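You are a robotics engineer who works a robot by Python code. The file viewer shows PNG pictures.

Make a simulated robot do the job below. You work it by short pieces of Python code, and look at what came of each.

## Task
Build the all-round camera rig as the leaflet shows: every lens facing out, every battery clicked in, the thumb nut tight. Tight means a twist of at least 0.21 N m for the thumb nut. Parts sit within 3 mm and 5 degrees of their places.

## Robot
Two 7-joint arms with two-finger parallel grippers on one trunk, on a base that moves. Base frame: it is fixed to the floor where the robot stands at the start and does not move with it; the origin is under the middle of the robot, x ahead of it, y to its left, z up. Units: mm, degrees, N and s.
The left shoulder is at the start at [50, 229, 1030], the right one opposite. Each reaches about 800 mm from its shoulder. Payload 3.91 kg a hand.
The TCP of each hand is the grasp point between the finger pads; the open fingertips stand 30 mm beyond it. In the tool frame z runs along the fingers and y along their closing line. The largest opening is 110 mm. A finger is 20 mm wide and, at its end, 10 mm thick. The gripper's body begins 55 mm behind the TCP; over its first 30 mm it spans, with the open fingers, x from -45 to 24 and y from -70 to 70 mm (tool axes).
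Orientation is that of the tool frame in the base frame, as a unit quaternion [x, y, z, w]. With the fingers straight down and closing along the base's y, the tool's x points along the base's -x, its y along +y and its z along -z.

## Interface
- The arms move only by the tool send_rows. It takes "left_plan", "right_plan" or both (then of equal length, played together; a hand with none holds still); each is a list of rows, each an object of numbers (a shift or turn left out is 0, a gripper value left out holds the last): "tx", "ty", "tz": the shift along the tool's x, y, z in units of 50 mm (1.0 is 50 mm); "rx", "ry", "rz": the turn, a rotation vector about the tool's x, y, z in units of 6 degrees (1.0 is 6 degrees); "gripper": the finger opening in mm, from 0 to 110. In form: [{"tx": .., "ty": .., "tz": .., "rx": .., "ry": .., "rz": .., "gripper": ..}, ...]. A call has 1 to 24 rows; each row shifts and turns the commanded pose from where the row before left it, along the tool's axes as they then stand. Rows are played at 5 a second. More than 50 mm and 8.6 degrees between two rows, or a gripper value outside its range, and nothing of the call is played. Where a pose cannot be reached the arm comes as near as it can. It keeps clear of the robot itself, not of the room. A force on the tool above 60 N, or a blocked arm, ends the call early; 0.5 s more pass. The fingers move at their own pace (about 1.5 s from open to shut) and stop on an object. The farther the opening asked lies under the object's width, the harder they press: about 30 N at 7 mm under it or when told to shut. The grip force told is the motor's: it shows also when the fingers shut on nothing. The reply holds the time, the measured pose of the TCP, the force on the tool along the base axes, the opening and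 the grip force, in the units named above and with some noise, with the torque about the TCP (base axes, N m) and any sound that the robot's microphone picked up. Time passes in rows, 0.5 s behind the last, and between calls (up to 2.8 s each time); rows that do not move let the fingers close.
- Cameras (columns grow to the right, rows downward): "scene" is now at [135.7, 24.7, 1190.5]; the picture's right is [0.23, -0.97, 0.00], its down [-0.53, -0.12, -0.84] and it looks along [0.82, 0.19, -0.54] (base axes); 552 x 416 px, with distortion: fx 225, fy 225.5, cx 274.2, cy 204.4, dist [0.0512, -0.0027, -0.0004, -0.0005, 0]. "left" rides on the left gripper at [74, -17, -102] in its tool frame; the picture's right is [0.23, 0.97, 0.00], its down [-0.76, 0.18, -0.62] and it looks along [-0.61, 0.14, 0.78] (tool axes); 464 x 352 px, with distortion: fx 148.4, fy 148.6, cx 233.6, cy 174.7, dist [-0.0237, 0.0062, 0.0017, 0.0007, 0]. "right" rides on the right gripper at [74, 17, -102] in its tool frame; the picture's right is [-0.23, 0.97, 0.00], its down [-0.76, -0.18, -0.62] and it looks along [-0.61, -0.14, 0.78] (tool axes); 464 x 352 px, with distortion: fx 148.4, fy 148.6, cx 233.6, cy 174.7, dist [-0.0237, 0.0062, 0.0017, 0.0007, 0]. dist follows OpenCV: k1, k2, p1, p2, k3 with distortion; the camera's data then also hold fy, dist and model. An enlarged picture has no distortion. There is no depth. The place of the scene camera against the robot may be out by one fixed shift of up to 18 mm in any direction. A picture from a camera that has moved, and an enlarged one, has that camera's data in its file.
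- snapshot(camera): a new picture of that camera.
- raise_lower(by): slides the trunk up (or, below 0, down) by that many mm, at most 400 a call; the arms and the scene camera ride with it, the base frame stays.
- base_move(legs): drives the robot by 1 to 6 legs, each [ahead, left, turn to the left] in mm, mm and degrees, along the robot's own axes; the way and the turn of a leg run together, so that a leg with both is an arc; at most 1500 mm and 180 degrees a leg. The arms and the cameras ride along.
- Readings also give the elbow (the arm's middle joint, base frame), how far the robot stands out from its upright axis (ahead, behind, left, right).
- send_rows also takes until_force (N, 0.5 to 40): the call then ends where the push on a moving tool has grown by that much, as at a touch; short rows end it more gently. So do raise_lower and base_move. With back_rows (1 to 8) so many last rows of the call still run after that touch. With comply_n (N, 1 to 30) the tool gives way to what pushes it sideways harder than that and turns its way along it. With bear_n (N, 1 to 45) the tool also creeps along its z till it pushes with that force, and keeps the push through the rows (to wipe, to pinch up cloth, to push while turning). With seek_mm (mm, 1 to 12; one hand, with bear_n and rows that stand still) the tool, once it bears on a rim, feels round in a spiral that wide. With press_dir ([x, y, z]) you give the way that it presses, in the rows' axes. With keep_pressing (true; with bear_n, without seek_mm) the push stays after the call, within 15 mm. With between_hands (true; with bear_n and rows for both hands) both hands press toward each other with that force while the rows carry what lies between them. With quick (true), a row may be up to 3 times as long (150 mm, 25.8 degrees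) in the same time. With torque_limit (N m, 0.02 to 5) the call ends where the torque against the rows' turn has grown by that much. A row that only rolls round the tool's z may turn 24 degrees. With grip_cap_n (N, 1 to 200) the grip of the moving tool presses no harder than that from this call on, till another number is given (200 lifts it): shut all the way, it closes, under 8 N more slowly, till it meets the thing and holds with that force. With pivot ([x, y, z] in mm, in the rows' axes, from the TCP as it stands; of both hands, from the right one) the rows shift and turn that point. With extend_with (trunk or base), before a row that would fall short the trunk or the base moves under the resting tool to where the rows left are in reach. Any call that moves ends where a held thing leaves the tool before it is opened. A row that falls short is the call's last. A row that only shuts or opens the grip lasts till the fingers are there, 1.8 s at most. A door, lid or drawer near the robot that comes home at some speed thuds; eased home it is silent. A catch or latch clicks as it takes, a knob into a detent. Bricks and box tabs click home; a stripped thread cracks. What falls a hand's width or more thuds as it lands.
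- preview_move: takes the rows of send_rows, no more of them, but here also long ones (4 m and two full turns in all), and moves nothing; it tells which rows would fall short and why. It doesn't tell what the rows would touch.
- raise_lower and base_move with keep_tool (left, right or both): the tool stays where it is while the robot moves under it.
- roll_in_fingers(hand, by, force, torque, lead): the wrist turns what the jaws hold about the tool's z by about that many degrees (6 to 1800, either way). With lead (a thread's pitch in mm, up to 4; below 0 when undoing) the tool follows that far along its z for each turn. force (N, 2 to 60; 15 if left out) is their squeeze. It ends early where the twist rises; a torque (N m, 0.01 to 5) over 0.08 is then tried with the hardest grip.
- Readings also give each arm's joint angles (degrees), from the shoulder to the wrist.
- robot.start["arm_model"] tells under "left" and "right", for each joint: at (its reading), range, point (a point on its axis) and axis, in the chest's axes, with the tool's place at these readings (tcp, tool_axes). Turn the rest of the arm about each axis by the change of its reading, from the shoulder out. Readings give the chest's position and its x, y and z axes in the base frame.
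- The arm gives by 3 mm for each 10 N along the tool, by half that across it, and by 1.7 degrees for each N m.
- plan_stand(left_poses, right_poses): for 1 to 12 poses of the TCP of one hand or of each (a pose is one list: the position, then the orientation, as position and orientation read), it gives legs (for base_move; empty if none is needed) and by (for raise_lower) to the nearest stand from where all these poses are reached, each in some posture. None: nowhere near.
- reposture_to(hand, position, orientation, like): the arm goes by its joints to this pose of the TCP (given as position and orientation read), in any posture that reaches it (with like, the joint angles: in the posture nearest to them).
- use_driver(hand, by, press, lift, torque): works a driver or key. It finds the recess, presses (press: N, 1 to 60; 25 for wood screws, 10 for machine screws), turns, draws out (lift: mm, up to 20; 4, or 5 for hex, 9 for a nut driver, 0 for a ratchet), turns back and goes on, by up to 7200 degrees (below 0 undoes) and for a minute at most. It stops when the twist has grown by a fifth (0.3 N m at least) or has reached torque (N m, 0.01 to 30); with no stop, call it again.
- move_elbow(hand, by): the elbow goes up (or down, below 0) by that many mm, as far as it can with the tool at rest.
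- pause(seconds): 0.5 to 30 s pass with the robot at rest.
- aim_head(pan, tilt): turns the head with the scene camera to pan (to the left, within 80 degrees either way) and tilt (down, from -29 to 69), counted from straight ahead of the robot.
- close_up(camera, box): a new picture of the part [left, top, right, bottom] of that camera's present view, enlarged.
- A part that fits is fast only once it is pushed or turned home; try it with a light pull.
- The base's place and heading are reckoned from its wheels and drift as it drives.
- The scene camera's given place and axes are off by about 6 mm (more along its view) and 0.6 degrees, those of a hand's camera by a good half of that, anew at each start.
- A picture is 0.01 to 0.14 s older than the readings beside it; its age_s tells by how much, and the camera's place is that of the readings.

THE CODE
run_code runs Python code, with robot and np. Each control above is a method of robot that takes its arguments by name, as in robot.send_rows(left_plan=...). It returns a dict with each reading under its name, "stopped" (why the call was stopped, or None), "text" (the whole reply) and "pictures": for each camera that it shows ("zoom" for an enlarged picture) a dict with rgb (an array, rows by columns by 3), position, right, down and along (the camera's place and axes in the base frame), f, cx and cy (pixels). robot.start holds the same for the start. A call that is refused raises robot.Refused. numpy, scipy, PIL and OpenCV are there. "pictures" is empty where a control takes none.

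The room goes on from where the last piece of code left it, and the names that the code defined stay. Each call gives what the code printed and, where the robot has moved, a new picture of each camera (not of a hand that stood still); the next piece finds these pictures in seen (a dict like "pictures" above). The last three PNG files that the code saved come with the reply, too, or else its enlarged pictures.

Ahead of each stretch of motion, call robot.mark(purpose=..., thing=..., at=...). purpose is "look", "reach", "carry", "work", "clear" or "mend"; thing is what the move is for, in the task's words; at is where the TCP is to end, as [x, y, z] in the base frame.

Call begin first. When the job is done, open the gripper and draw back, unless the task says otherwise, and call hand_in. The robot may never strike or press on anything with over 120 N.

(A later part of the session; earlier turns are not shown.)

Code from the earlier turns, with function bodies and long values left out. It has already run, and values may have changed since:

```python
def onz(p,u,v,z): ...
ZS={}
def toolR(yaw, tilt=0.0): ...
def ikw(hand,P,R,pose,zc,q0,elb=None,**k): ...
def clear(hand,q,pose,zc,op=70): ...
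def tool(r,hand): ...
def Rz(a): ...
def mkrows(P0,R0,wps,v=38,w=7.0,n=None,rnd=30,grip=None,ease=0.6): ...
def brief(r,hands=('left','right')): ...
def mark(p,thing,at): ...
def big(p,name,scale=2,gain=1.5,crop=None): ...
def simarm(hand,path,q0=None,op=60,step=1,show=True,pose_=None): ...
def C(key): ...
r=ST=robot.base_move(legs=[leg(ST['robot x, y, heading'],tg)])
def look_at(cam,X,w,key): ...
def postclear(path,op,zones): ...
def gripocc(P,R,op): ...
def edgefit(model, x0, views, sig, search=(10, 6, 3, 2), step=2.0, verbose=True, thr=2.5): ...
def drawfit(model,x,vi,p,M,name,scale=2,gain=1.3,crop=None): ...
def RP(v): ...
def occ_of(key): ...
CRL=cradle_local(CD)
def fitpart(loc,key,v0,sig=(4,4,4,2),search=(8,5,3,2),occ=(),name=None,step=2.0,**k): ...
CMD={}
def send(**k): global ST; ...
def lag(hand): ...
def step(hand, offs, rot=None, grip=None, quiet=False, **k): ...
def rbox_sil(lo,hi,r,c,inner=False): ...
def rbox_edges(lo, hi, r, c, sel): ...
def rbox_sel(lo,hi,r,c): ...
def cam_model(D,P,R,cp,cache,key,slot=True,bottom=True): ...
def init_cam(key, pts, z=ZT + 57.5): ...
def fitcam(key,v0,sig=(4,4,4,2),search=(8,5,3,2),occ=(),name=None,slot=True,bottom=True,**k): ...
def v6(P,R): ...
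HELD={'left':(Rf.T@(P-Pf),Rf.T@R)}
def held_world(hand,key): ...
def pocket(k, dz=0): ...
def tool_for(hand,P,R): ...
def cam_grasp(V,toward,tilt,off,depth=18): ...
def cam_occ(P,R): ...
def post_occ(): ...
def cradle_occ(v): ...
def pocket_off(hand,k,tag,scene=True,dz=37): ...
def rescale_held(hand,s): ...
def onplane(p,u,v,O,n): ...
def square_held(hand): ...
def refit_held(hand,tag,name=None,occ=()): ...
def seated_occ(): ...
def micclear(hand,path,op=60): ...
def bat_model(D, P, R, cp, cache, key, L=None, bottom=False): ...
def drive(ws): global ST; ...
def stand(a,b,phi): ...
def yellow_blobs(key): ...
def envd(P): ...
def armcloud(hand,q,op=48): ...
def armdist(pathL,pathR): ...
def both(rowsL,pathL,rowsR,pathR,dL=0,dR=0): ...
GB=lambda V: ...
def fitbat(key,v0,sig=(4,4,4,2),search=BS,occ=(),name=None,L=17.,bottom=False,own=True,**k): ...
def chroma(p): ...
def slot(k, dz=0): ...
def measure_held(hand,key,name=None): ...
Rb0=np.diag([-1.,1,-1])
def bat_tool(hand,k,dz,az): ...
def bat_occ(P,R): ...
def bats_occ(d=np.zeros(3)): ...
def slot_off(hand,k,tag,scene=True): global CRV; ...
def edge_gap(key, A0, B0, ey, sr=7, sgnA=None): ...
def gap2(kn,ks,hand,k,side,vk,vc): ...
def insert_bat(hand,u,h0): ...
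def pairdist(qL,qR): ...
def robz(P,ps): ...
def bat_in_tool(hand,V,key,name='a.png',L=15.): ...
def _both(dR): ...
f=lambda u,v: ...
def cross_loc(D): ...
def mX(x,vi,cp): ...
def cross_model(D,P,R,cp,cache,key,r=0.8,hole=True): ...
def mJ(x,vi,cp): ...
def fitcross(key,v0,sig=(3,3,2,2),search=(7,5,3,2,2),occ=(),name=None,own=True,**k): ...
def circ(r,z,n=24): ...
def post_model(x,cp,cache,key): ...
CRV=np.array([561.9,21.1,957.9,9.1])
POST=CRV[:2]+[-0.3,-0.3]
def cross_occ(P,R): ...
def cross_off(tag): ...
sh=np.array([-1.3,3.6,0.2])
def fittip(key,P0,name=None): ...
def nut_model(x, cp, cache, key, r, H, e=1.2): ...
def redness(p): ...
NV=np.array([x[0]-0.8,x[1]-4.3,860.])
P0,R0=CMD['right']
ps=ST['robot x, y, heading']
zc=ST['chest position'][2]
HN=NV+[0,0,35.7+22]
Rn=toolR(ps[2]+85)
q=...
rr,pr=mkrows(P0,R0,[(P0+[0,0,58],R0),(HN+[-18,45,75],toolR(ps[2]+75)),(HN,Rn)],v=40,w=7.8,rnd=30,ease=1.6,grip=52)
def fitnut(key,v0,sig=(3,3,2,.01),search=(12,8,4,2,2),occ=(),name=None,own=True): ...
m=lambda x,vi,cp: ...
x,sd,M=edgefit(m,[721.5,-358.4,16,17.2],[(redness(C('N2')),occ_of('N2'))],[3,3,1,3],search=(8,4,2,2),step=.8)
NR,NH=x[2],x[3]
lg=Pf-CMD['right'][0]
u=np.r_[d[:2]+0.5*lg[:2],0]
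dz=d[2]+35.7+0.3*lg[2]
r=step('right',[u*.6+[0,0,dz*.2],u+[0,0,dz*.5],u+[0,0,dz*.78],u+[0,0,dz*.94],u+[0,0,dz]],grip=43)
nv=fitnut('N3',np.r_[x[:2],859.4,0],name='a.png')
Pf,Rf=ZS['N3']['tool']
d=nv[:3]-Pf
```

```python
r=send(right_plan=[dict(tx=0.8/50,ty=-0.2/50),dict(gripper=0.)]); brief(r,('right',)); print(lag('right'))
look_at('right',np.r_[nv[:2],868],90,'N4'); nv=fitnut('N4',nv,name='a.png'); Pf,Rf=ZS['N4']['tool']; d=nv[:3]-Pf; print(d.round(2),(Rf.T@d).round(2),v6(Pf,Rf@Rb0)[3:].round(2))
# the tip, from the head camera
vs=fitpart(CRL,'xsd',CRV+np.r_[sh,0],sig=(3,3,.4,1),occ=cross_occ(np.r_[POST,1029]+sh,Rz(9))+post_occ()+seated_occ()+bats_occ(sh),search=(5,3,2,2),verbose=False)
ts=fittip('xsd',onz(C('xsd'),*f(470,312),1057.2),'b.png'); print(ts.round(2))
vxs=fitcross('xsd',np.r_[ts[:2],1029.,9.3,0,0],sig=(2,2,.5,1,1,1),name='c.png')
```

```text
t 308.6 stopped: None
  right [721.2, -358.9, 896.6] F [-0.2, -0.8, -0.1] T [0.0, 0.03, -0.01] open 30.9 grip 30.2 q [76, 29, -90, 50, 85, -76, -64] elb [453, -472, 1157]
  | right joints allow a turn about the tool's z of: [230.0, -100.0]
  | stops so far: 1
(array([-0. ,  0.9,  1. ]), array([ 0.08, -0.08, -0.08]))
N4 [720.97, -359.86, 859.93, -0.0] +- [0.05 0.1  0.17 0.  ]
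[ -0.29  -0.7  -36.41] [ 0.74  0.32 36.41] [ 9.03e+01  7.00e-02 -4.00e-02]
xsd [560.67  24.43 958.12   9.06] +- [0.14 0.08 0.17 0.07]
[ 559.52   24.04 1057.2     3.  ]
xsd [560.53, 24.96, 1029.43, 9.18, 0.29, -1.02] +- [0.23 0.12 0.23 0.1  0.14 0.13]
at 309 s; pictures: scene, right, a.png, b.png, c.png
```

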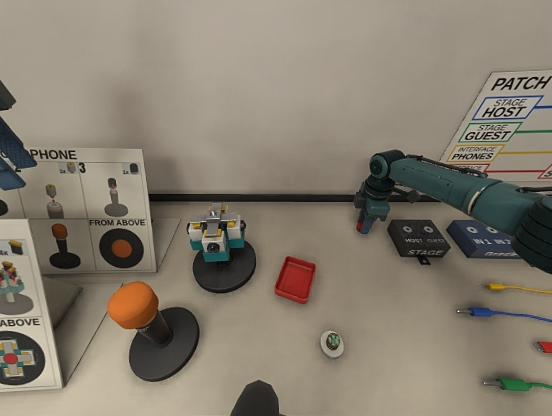

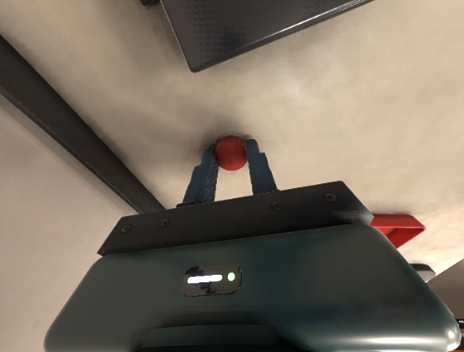

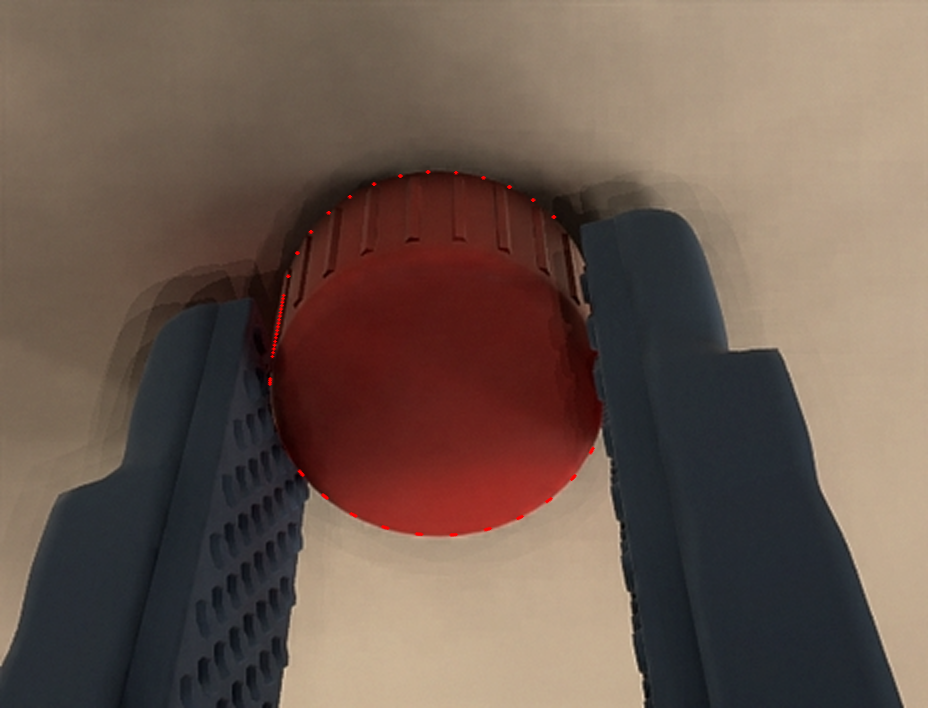

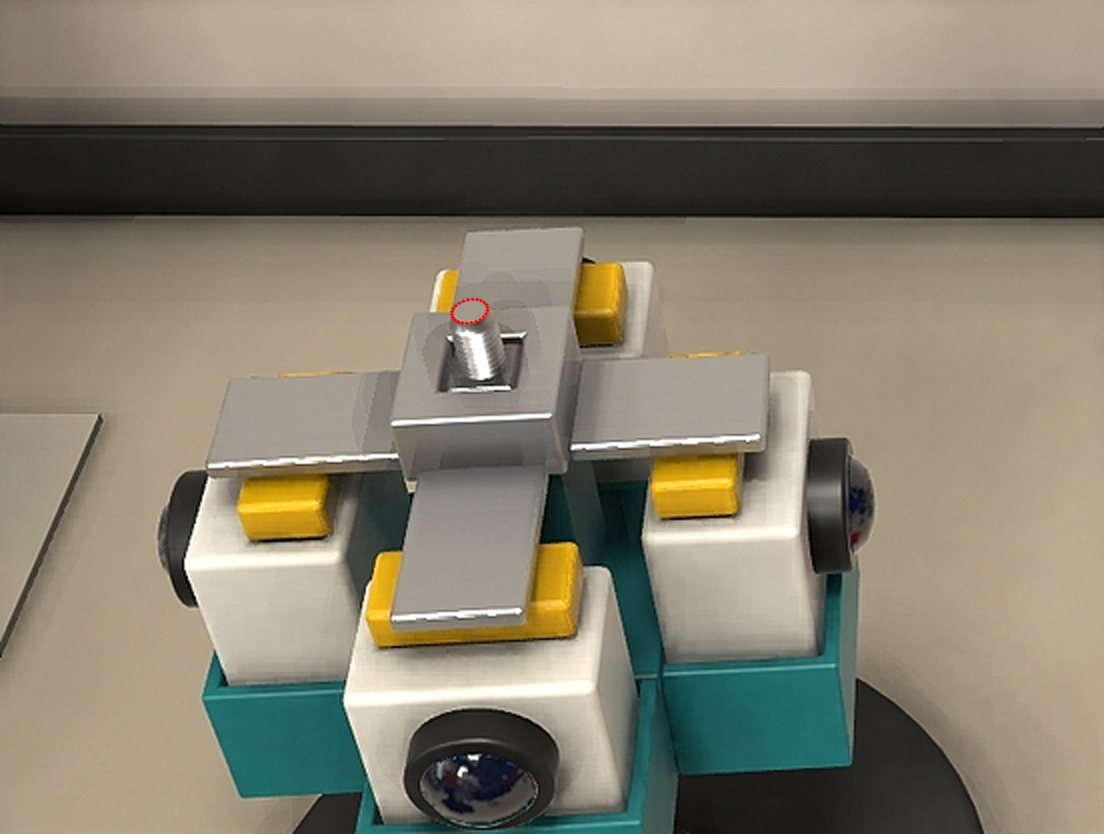

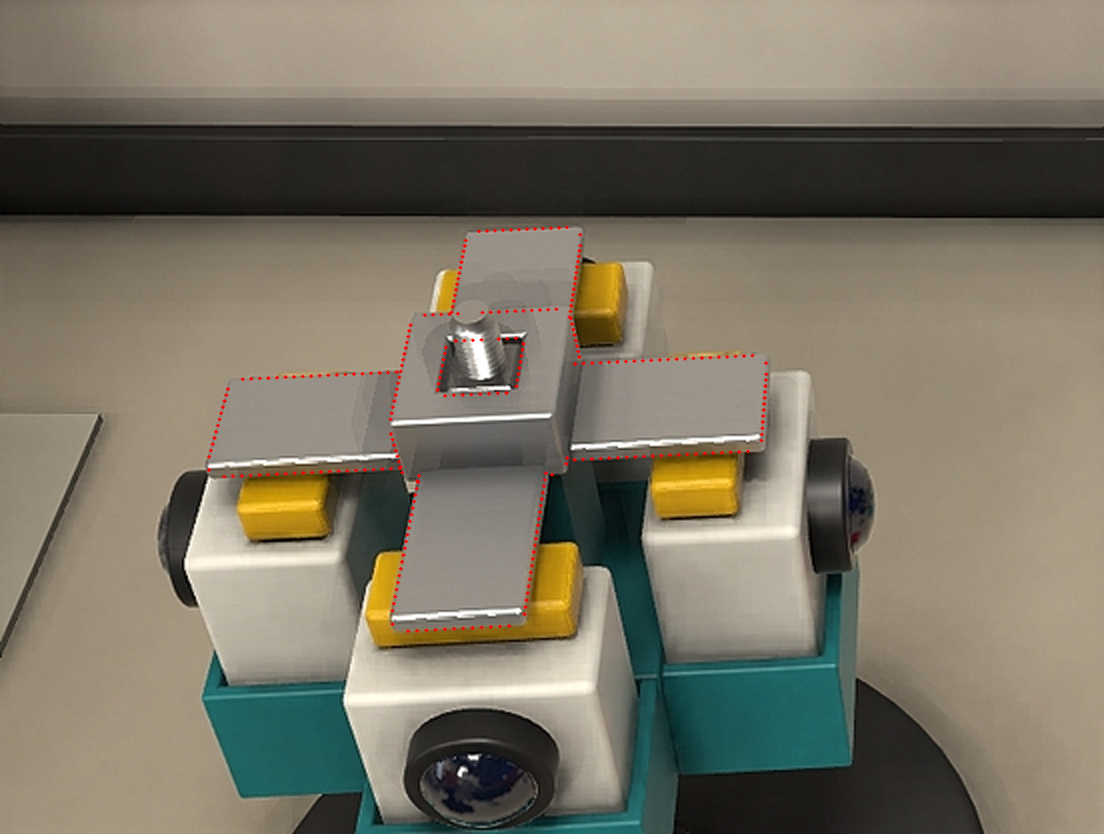

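```python
HELD['right']=(np.array([0.55,0.2,36.1]),Rb0.copy()); POST=np.array([561.4,21.5]); ZTIP=1056.3
P0,R0=CMD['right']; AZN=185
Pt,Rt=tool_for('right',np.r_[POST,ZTIP+6.5],Rz(AZN))
rr,pr=mkrows(P0,R0,[(P0+[-8,8,70],toolR(93)),(Pt+[25,-75,14],toolR(AZN-15)),(Pt+[0,0,13],Rt),(Pt,Rt)],v=36,w=7.8,rnd=45,ease=2.0)
print(len(rr)); simarm('right',pr,op=31,step=3); print([np.round(p-np.r_[POST,36]).astype(int).tolist() for p,_ in pr]); dist=both([],[],rr,pr)[2]; print(min(dist))
pv=robot.preview_move(right_plan=rr)['text']; assert 'every row is in reach' in pv and min(dist)>60 and len(rr)<=24, pv
mark('carry','thumb nut',np.r_[POST,ZTIP+36.1])
r=send(right_plan=rr); brief(r,('right',)); print(lag('right'))
def nut_occ(P): return [(P,Rz(a_),[-14.8,-6.2,0],[14.8,6.2,NH]) for a_ in (0,45,90,135)]
def nut_off(tag):
    kw='nw'+tag; look_at('right',np.r_[POST,1035],150,kw); Ph,Rh=held_world('right',kw)
    vn=fitnut(kw,np.r_[Ph,0],sig=(1,1,.5,.01),search=(4,3,2,2))
    vc=fitpart(CRL,kw,[*CRV,0,0],sig=(3,3,.4,1,.15,.15),occ=nut_occ(Ph)+cross_occ(np.r_[POST,1029],Rz(9.2))+post_occ()+seated_occ()+bats_occ(),search=(6,4,3,2,2),verbose=False)
    vx=fitcross(kw,np.r_[vc[:2],1029,9.2],sig=(2,2,.3,1),occ=nut_occ(Ph),search=(5,3,2,2),name='a.png',hole=False)
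    print('hand: nut - cradle axis',(vn[:3]-np.r_[vc[:2],ZTIP]).round(2),' nut - cross',(vn[:2]-vx[:2]).round(2),'held in tool',(ZS[kw]['tool'][1].T@(vn[:3]-ZS[kw]['tool'][0])).round(2))
    ks='ns'+tag; look_at('scene',np.r_[POST,1045],92,ks); g=[(P_+sh,R_,lo,hi) for P_,R_,lo,hi in gripocc(*ZS[kw]['tool'],31)]
    vs=fitpart(CRL,ks,CRV+np.r_[sh,0],sig=(3,3,.4,1),occ=cross_occ(np.r_[POST,1029]+sh,Rz(9))+post_occ()+seated_occ()+bats_occ(sh),search=(5,3,2,2),verbose=False)
    vns=fitnut(ks,np.r_[vn[:3]+vs[:3]-vc[:3],0],sig=(2,2,.3,.01),occ=g,search=(8,5,3,2,2),name='b.png')
    print('head: nut - cradle axis',(vns[:3]-np.r_[vs[:2],ZTIP]).round(2))
    return vn,vc
vn,vc=nut_off('a')
```

```text
20
right [ 412.6 1257.5  902.4] [ 76  30 -90  51  85 -77 -64] 0.0 {'wall': (54, 71), 'leaf1': (611, 591), 'leaf2': (519, 512)} [ 134. 1347. 1161.]
right [ 404.2 1241.9  960.1] [ 81  33 -89  60  86 -83 -60] 0.0 {'wall': (64, 80), 'leaf1': (589, 591), 'leaf2': (506, 496)} [ 131. 1362. 1187.]
right [ 381.2 1172.9 1002.2] [ 85  31 -89  71  87 -88 -67] 0.0 {'wall': (85, 103), 'leaf1': (537, 528), 'leaf2': (423, 430)} [ 139. 1351. 1205.]
right [ 352.5 1084.3 1044.5] [ 89  23 -87  76  89 -92 -76] 0.0 {'wall': (112, 131), 'leaf1': (427, 442), 'leaf2': (316, 353)} [ 156. 1312. 1224.]
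right [ 323.8  995.8 1086.7] [ 93  12 -85  74  92 -96 -88] 0.0 {'wall': (122, 160), 'leaf1': (317, 365), 'leaf2': (234, 288)} [ 170. 1252. 1246.]
right [ 300.5  916.9 1111.9] [  96   -1  -84   67   93  -98 -102] 0.0 {'wall': (140, 183), 'leaf1': (232, 300), 'leaf2': (176, 241)} [ 171. 1185. 1261.]
right [ 288.   864.2 1105.7] [  96  -10  -84   58   92  -97 -111] 0.0 {'wall': (154, 196), 'leaf1': (180, 251), 'leaf2': (136, 204)} [ 163. 1135. 1259.]
right [ 287.9  864.  1098.9] [  95  -10  -85   59   92  -96 -111] 0.0 {'wall': (154, 196), 'leaf1': (179, 247), 'leaf2': (134, 200)} [ 163. 1135. 1256.]
[[159, -381, 866], [158, -379, 880], [155, -376, 900], [149, -366, 924], [142, -349, 940], [132, -328, 952], [120, -299, 966], [108, -271, 980], [96, -242, 994], [84, -213, 1008], [71, -185, 1023], [59, -156, 1037], [47, -128, 1051], [36, -102, 1063], [28, -83, 1070], [17, -51, 1076], [8, -26, 1076], [3, -11, 1075], [-1, 0, 1070], [-1, 0, 1063]]
110
t 313.1 stopped: None
  right [561.1, 23.2, 1099.9] F [0.4, -0.5, -1.2] T [0.02, 0.0, 0.01] open 30.7 grip 30.1 q [96, -11, -86, 58, 93, -96, -110] elb [462, -258, 1260]
  | right joints allow a turn about the tool's z of: [280.0, -60.0]
  | stops so far: 1
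(array([0.3, 1.5, 1. ]), array([ 0.  , -0.11, -0.41]))
nwa [561.81, 22.78, 1063.84, 0.0] +- [0.12 0.07 0.19 0.  ]
nwa [5.6203e+02 2.2010e+01 9.5791e+02 9.0600e+00 2.0000e-02 0.0000e+00] +- [0.06 0.08 0.18 0.06 0.07 0.07]
nwa [561.91, 22.37, 1029.25, 9.23] +- [0.08 0.07 0.14 0.11]
hand: nut - cradle axis [-0.23  0.77  7.54]  nut - cross [-0.1   0.41] held in tool [ 0.87  0.18 35.99]
nsa [560.54  24.58 958.13   9.09] +- [0.17 0.09 0.19 0.1 ]
nsa [556.75, 24.8, 1064.02, -0.0] +- [0.18 0.12 0.15 0.  ]
head: nut - cradle axis [-3.79  0.22  7.72]
at 313 s; pictures: scene, right, a.png, b.png
```

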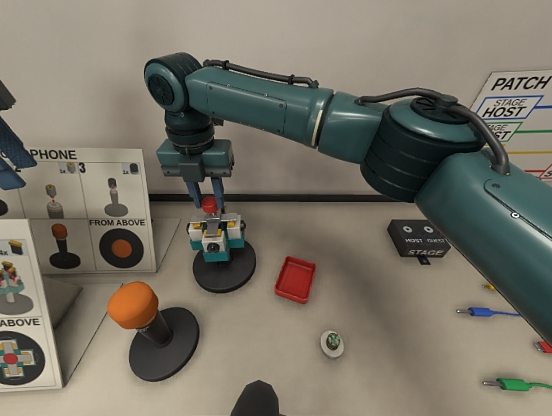

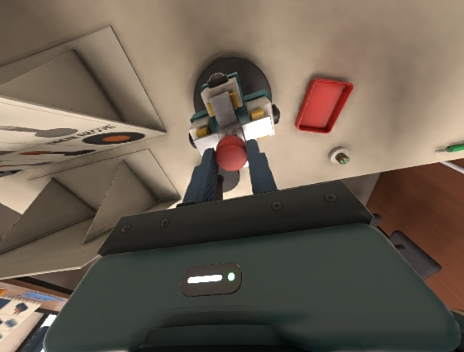

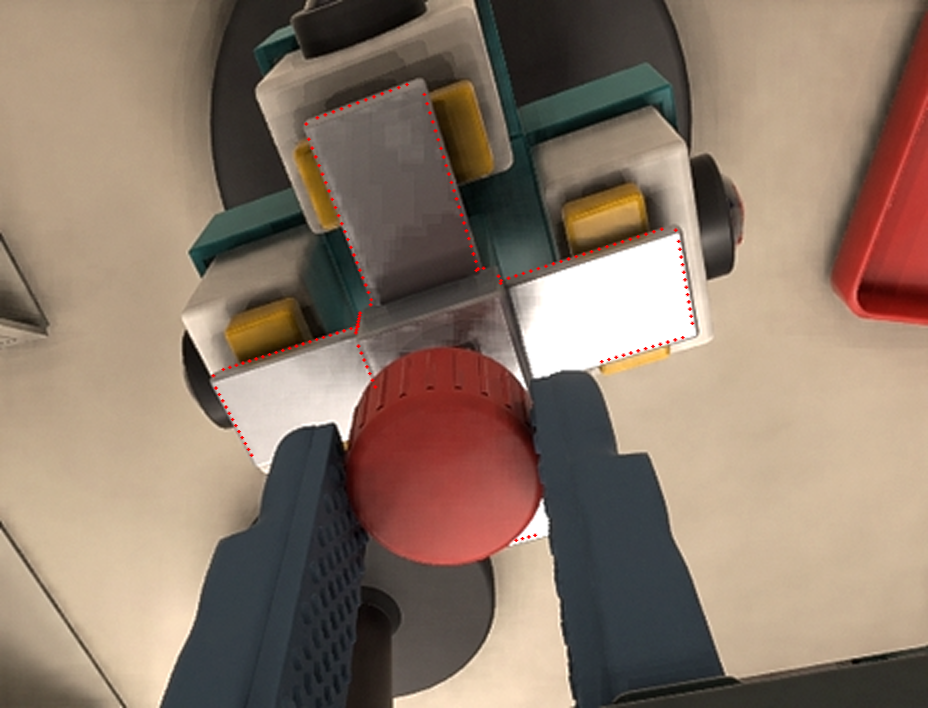

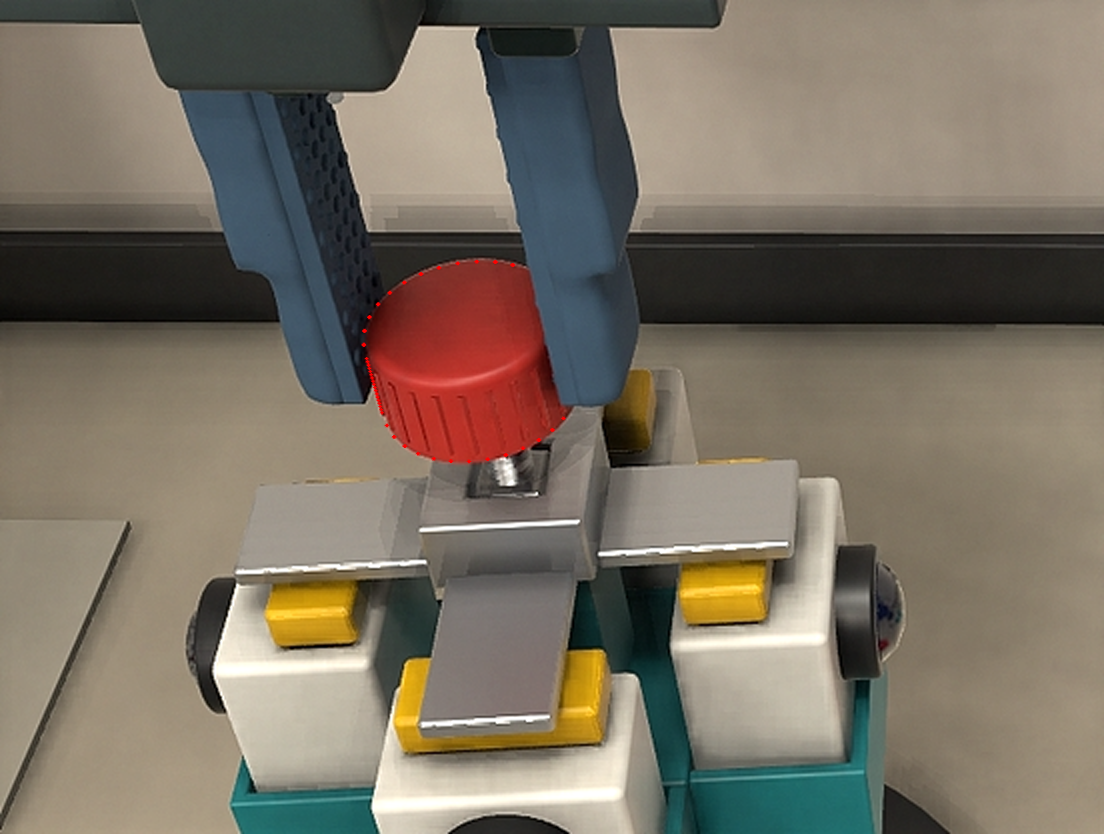

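```python
Pf,Rf=tool(ST,'right'); look_at('right',Pf+Rf@[0.7,0.3,28],90,'N5')
Ph,Rh=held_world('right','N5'); v5=fitnut('N5',np.r_[Ph,0],sig=(3,3,3,.01),search=(10,6,3,2,2),name='a.png'); Pf,Rf=ZS['N5']['tool']; print('held',(Rf.T@(v5[:3]-Pf)).round(2))
look_at('scene',np.r_[POST,1062],46,'N6'); 
vs=fitpart(CRL,'nsa',CRV+np.r_[sh,0],sig=(3,3,.4,1),occ=cross_occ(np.r_[POST,1029]+sh,Rz(9))+post_occ()+seated_occ()+bats_occ(sh),search=(5,3,2,2),verbose=False)
dS=vs[:3]-vc[:3]; g=[(P_+dS+[-1,0,0],R_,lo,hi) for P_,R_,lo,hi in gripocc(Pf,Rf,31)]
def mN(x,vi,cp): return nut_model(np.r_[x[:3]+(dS if vi==1 else 0),0,x[3:5]],cp,None,0,x[5],x[6])
x,sd,M=edgefit(mN,np.r_[560.6,22.9,1061.8,0,0,NR,NH],[(redness(C('N5')),occ_of('N5')),(redness(C('N6')),g)],[3,3,3,4,4,.3,.5],search=(20,12,6,3,2,2),step=.8)
print(x.round(2),sd.round(2),'nut - cradle axis',(x[:3]-np.r_[vc[:2],ZTIP]).round(2)); drawfit(mN,x,0,C('N5'),M,'b.png'); drawfit(mN,x,1,C('N6'),M,'c.png')
```

```text
N5 [561.92, 22.7, 1064.09, 0.0] +- [0.11 0.05 0.2  0.  ]
held [ 0.98  0.26 35.74]
nsa [560.54  24.58 958.13   9.09] +- [0.17 0.09 0.19 0.1 ]
n [98, 84] rms 0.45
[ 5.60600e+02  2.29300e+01  1.06148e+03 -6.60000e-01 -6.10000e-01
  1.62100e+01  1.77100e+01] [0.06 0.07 0.1  0.41 0.47 0.04 0.15] nut - cradle axis [-1.44  0.92  5.18]
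at 313 s; pictures: a.png, b.png, c.png
```

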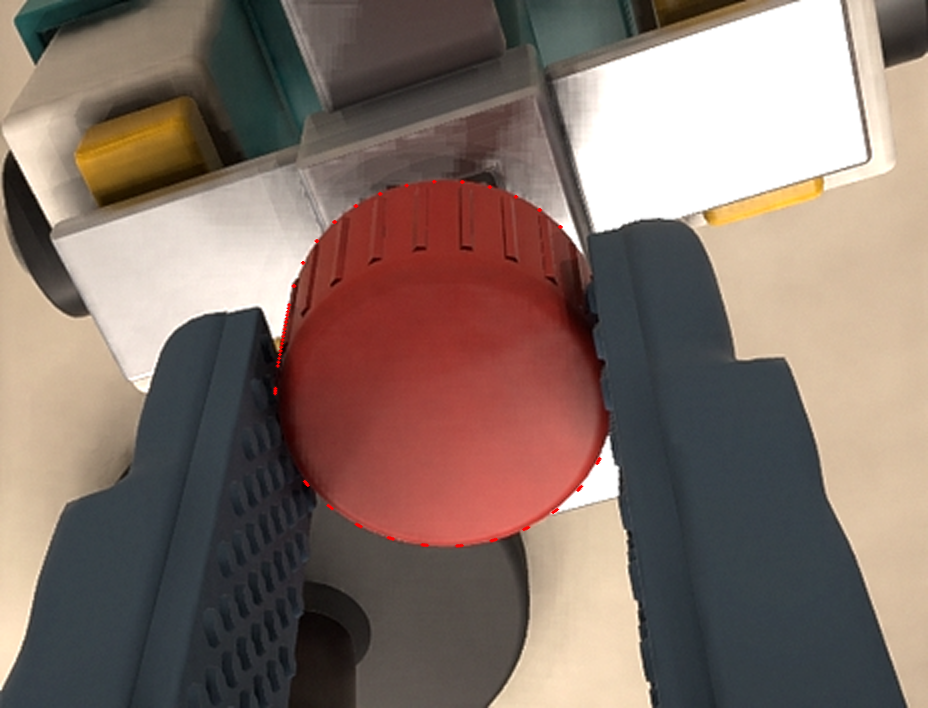

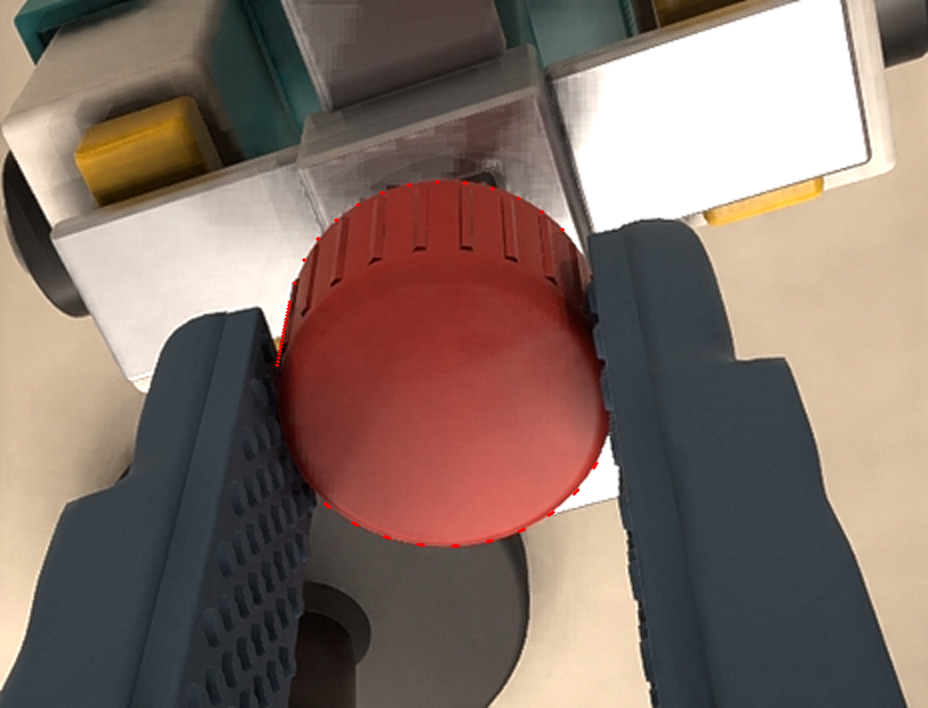

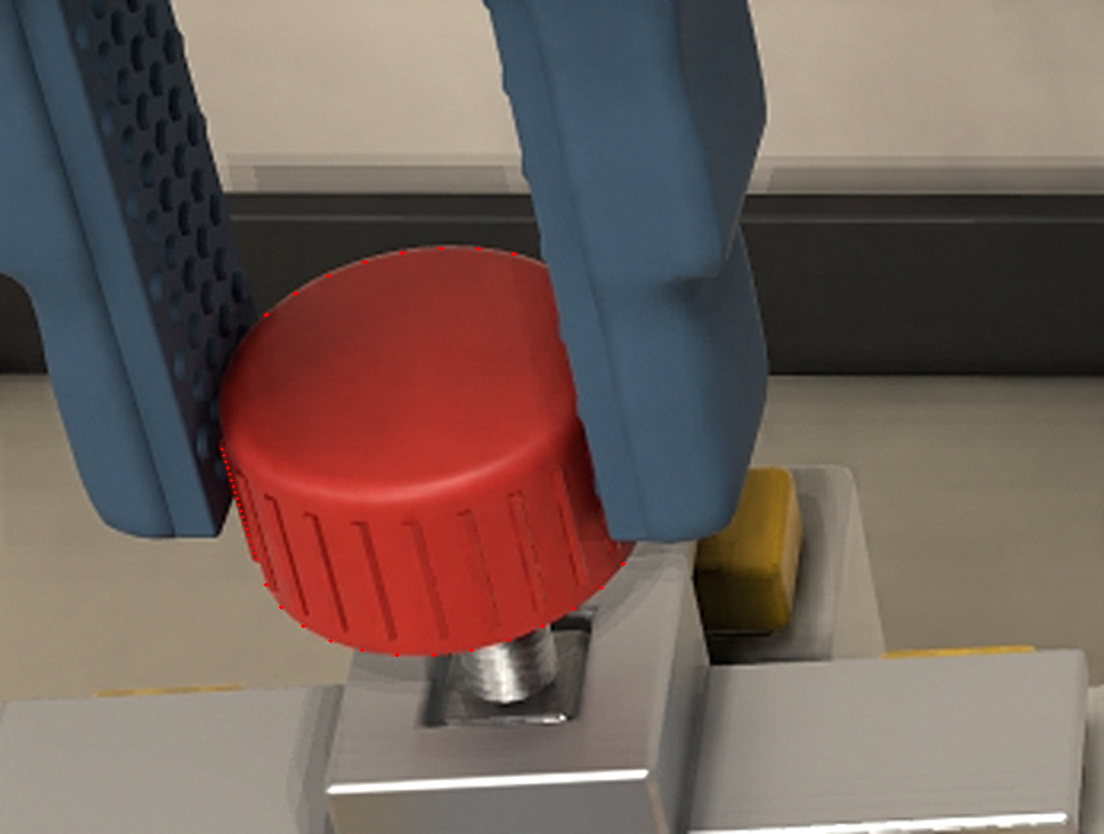

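```python
NR,NH=x[5],x[6]; HELD['right']=(Rf.T@(x[:3]-Pf),Rb0.copy()); print(HELD['right'][0]); z0=Pf[2]
def nut_joint(tag,x0=None):
    kw='nw'+tag; look_at('right',np.r_[POST,1035],150,kw); Ph,Rh=held_world('right',kw); Pf,Rf=ZS[kw]['tool']
    oc=cross_occ(np.r_[POST,1029],Rz(CRV[3]))+post_occ()+seated_occ()+bats_occ()
    vc=fitpart(CRL,kw,[*CRV,0,0],sig=(3,3,.4,2,.3,.3),occ=nut_occ(Ph)+oc,search=(6,4,3,2,2),verbose=False)
    ks='ns'+tag; look_at('scene',np.r_[POST,1045],92,ks)
    vs=fitpart(CRL,ks,np.r_[CRV+np.r_[sh,0],0,0],sig=(3,3,.4,2,.3,.3),occ=[(P_+sh,R_,lo,hi) for P_,R_,lo,hi in oc],search=(6,4,3,2,2),verbose=False)
    dS=vs[:3]-vc[:3]; op=ST['right_opening']; g=[(P_+dS,R_,lo,hi) for P_,R_,lo,hi in gripocc(Pf,Rf,op)]
    look_at('right',Ph+[0,0,8],90,'nn'+tag); look_at('scene',Ph+dS,46,'nz'+tag)
    m=lambda x,vi,cp: nut_model(np.r_[x[:3]+(dS if vi==1 else 0),0,x[3:5]],cp,None,0,NR,NH)
    x,sd,M=edgefit(m,np.r_[Ph if x0 is None else x0,0,0],[(redness(C('nn'+tag)),occ_of('nn'+tag)),(redness(C('nz'+tag)),g)],[2,2,2,3,3],search=(16,10,6,3,2,2),step=.8,verbose=False)
    print('nut - axis',(x[:3]-np.r_[vc[:2],ZTIP]).round(2),'tilt',x[3:].round(1),'in tool',(Rf.T@(x[:3]-Pf)).round(2))
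    drawfit(m,x,0,C('nn'+tag),M,'a.png'); drawfit(m,x,1,C('nz'+tag),M,'b.png'); return x,vc,vs
u=np.array([1.6,-0.35,0]); zs=(1,2.5,4,5.2,6.4,7.6,8.8,10,11.2,12.4)
mark('carry','thumb nut',np.r_[POST,ZTIP+37])
r=step('right',[u+[0,0,-z] for z in zs],until_force=3,comply_n=1.5); print('dz',tool(ST,'right')[0][2]-z0)
xn,vc2,vs2=nut_joint('b')
```

```text
[-0.33350468 -0.06850013 38.3396408 ]
t 315.4 stopped: None
  right [562.8, 21.1, 1088.1] F [-1.1, 0.7, -0.6] T [-0.01, 0.01, -0.01] open 30.7 grip 29.8 q [94, -11, -86, 58, 92, -95, -111] elb [462, -256, 1252]
  | right joints allow a turn about the tool's z of: [280.0, -60.0]
  | stops so far: 1
  lag [0. 0. 0.] [0. 0. 0.]
dz -11.720798056934655
nwb [5.6228e+02 2.1430e+01 9.5781e+02 9.0700e+00 6.0000e-02 2.0000e-02] +- [0.07 0.08 0.17 0.06 0.12 0.12]
nsb [5.6062e+02 2.4550e+01 9.5813e+02 9.1500e+00 1.0000e-01 1.0000e-02] +- [0.2  0.11 0.19 0.12 0.1  0.14]
nut - axis [ 0.22  0.02 -6.7 ] tilt [-0.1 -0.6] in tool [-2.000e-02 -6.000e-02  3.794e+01]
at 315 s; pictures: scene, right, a.png, b.png
```

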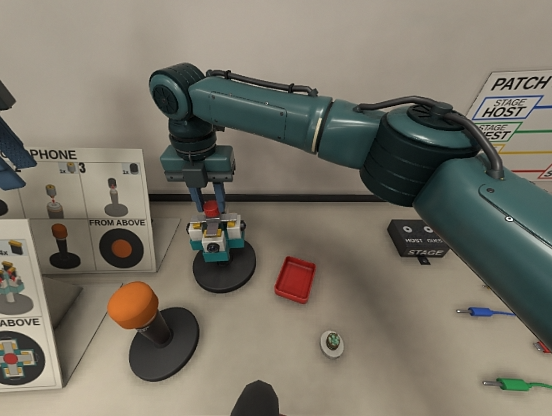

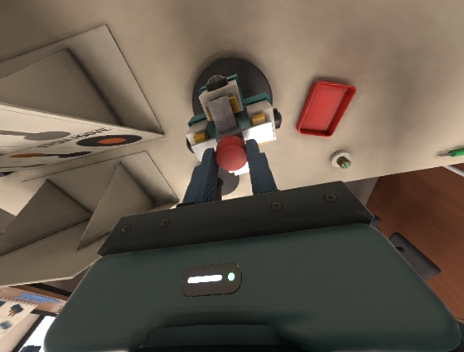

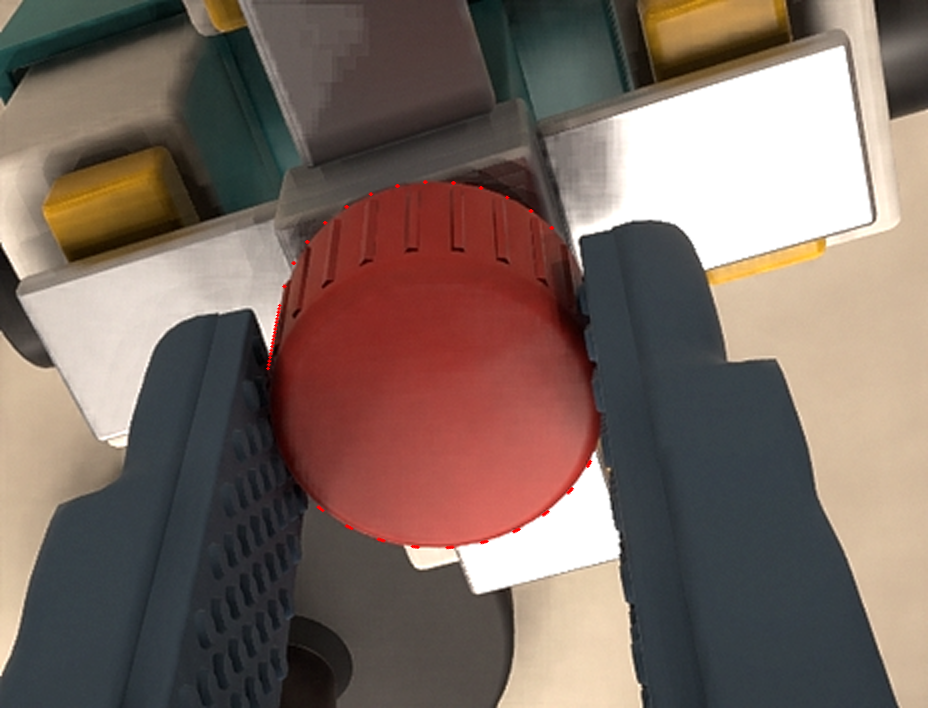

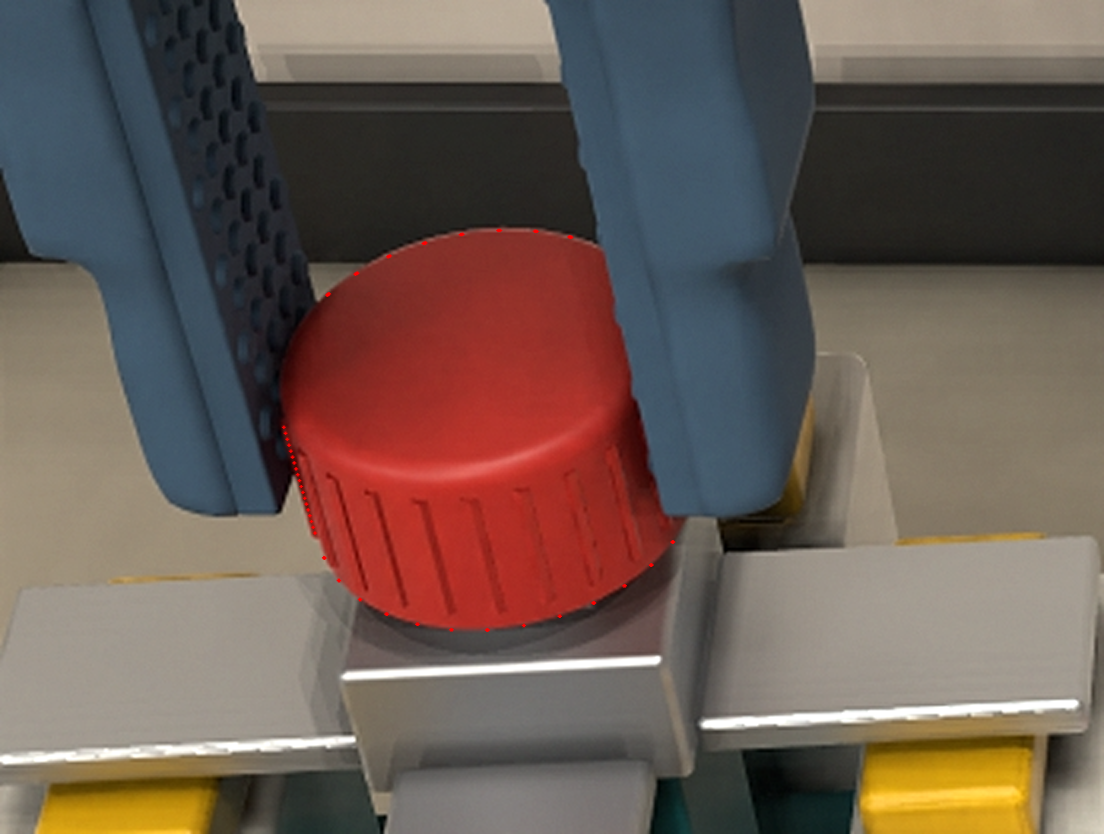

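```python
z1=tool(ST,'right')[0][2]
r=step('right',[[0,0,-z] for z in (0.8,1.6,2.4,3.2,4,4.8,5.6,6.4,7.2)],until_force=2.5); print('dz',tool(ST,'right')[0][2]-z1)
xn,vc2,vs2=nut_joint('c')
```

```text
t 316.4 stopped: stopped in row 3 (right hand): the force on the tool changed by as much as was asked; the commanded pose now lies on the row's line, as far along as the tool got
  right [561.8, 21.8, 1086.5] F [0.0, -2.2, -1.8] T [-0.1, 0.05, 0.02] open 30.7 grip 29.6 q [94, -11, -86, 58, 92, -95, -111] elb [460, -259, 1252]
  | right joints allow a turn about the tool's z of: [280.0, -60.0]
  | stops so far: 1
  | stopped in row 3 (right hand): the force on the tool changed by as much as was asked; the commanded pose now lies on the row's line, as far along as the tool got
  lag [0. 0. 0.] [0. 0. 0.]
dz -1.599999999999909
nwc [5.6202e+02 2.1380e+01 9.5783e+02 9.0300e+00 6.0000e-02 5.0000e-02] +- [0.07 0.09 0.17 0.06 0.12 0.12]
nsc [5.6062e+02 2.4560e+01 9.5814e+02 9.1300e+00 9.0000e-02 1.0000e-02] +- [0.2  0.11 0.19 0.12 0.1  0.14]
nut - axis [-0.   -0.12 -8.03] tilt [ 0.3 -0.6] in tool [-0.11 -0.17 38.19]
at 316 s; pictures: scene, a.png, b.png
```

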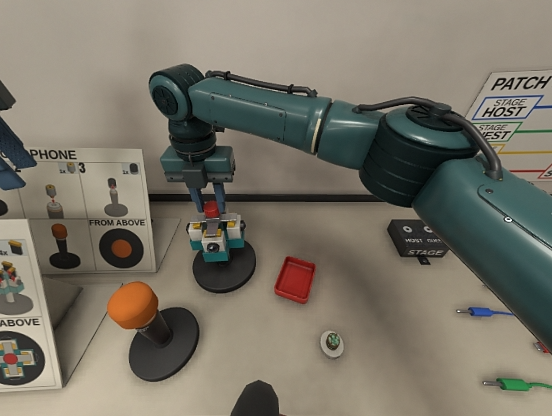

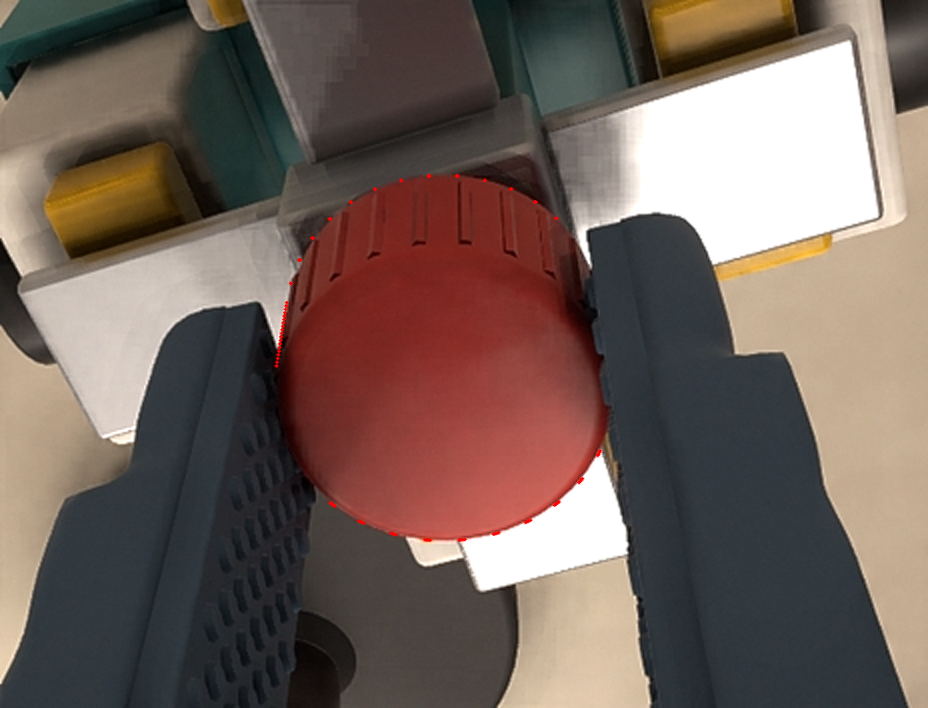

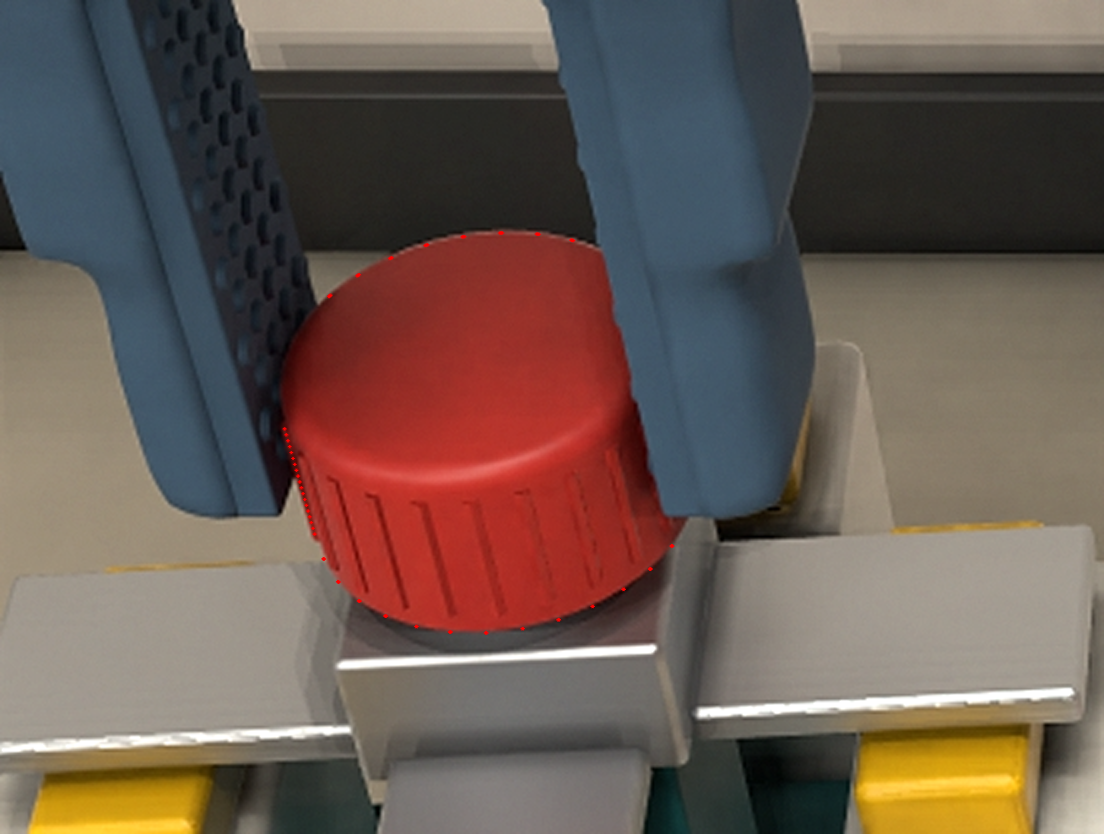

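```python
mark('work','thumb nut',np.r_[POST,1082])
r=robot.roll_in_fingers(hand='right',by=720,force=15,torque=0.08,lead=1.25); ST=r; CMD['right']=tool(ST,'right'); brief(r,('right',))
xn,vc2,vs2=nut_joint('d',x0=xn[:3]-[0,0,2.5])
```

```text
t 358.9 stopped: None
  right [563.1, 22.2, 1084.4] F [-1.0, 0.1, 0.6] T [-0.02, -0.02, 0.04] open 48.1 grip 0.1 q [80, -15, -62, 57, 64, -109, 66] elb [452, -240, 1182]
  | stops so far: 1
  | fingers rolled: 720.0
  | strokes: 5
nwd [5.6199e+02 2.1710e+01 9.5791e+02 9.0700e+00 1.0000e-02 1.5000e-01] +- [0.07 0.08 0.17 0.07 0.13 0.12]
nsd [5.6066e+02 2.4540e+01 9.5813e+02 9.3600e+00 3.0000e-02 4.0000e-02] +- [0.2  0.11 0.19 0.12 0.11 0.14]
nut - axis [  0.21   0.23 -10.82] tilt [ 1.2 -1.3] in tool [ 0.6 -0.  38.4]
at 359 s; pictures: scene, right, a.png, b.png
```

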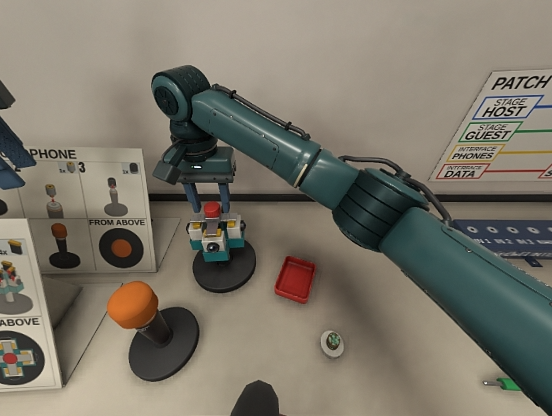

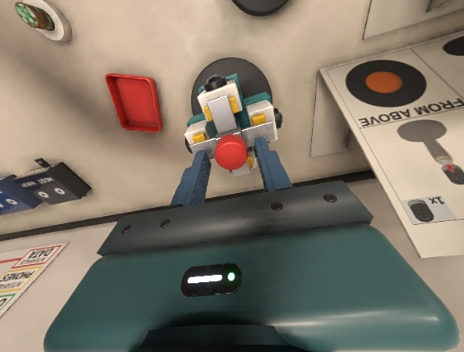

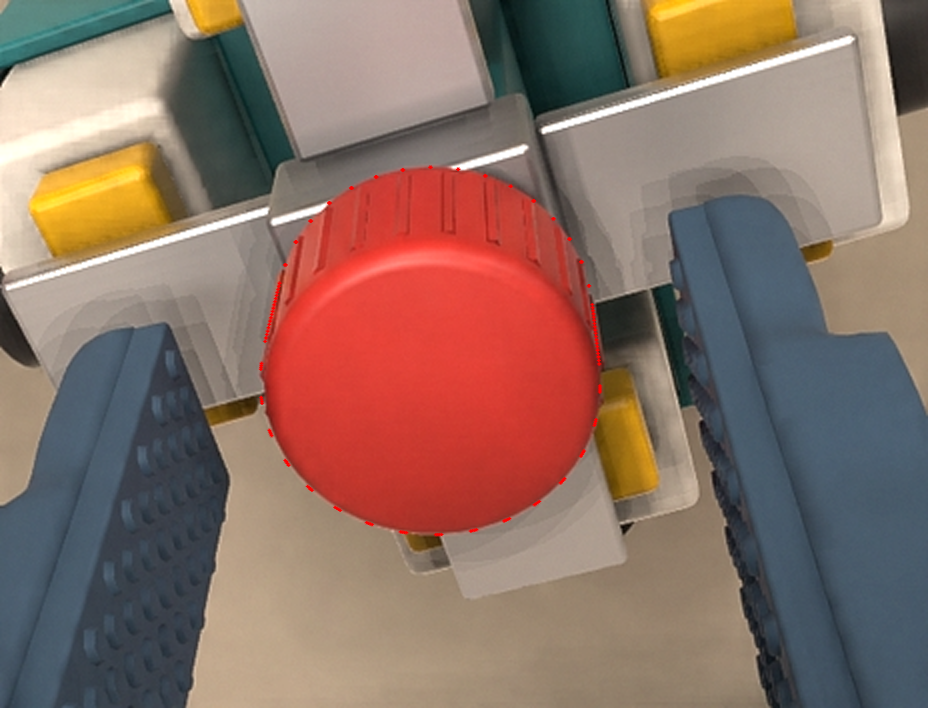

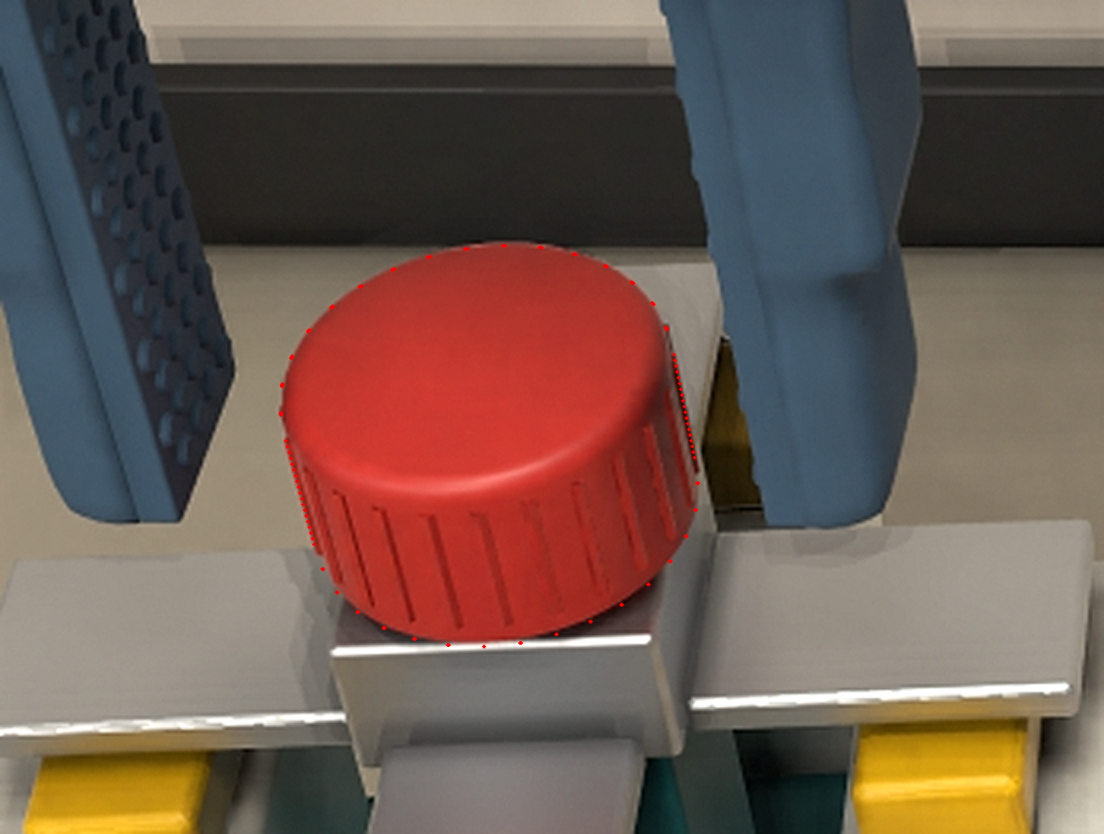

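```python
mark('work','thumb nut',np.r_[POST,1082])
r=robot.roll_in_fingers(hand='right',by=900,force=15,torque=0.08,lead=1.25); ST=r; CMD['right']=tool(ST,'right'); brief(r,('right',))
xn,vc2,vs2=nut_joint('e',x0=xn[:3]-[0,0,1.5])
```

```text
t 417.2 stopped: the twist at the wrist rose to the torque asked for
  right [561.8, 22.9, 1081.6] F [0.9, -0.3, 0.9] T [-0.04, 0.03, -0.02] open 47.7 grip 0.1 q [80, -14, -64, 58, 66, -108, 8] elb [455, -246, 1184]
  | stops so far: 1
  | fingers rolled: 709.0
  | strokes: 7
  | stopped: the twist at the wrist rose to the torque asked for
nwe [5.6146e+02 2.2010e+01 9.5787e+02 9.2000e+00 3.0000e-02 6.0000e-02] +- [0.08 0.09 0.18 0.06 0.13 0.13]
nse [ 5.6047e+02  2.4490e+01  9.5813e+02  9.1900e+00  1.0000e-01 -0.0000e+00] +- [0.2  0.11 0.19 0.11 0.1  0.14]
nut - axis [ -0.39   0.05 -12.55] tilt [0.4 0.5] in tool [ 0.63 -0.04 37.86]
at 417 s; pictures: scene, right, a.png, b.png
```

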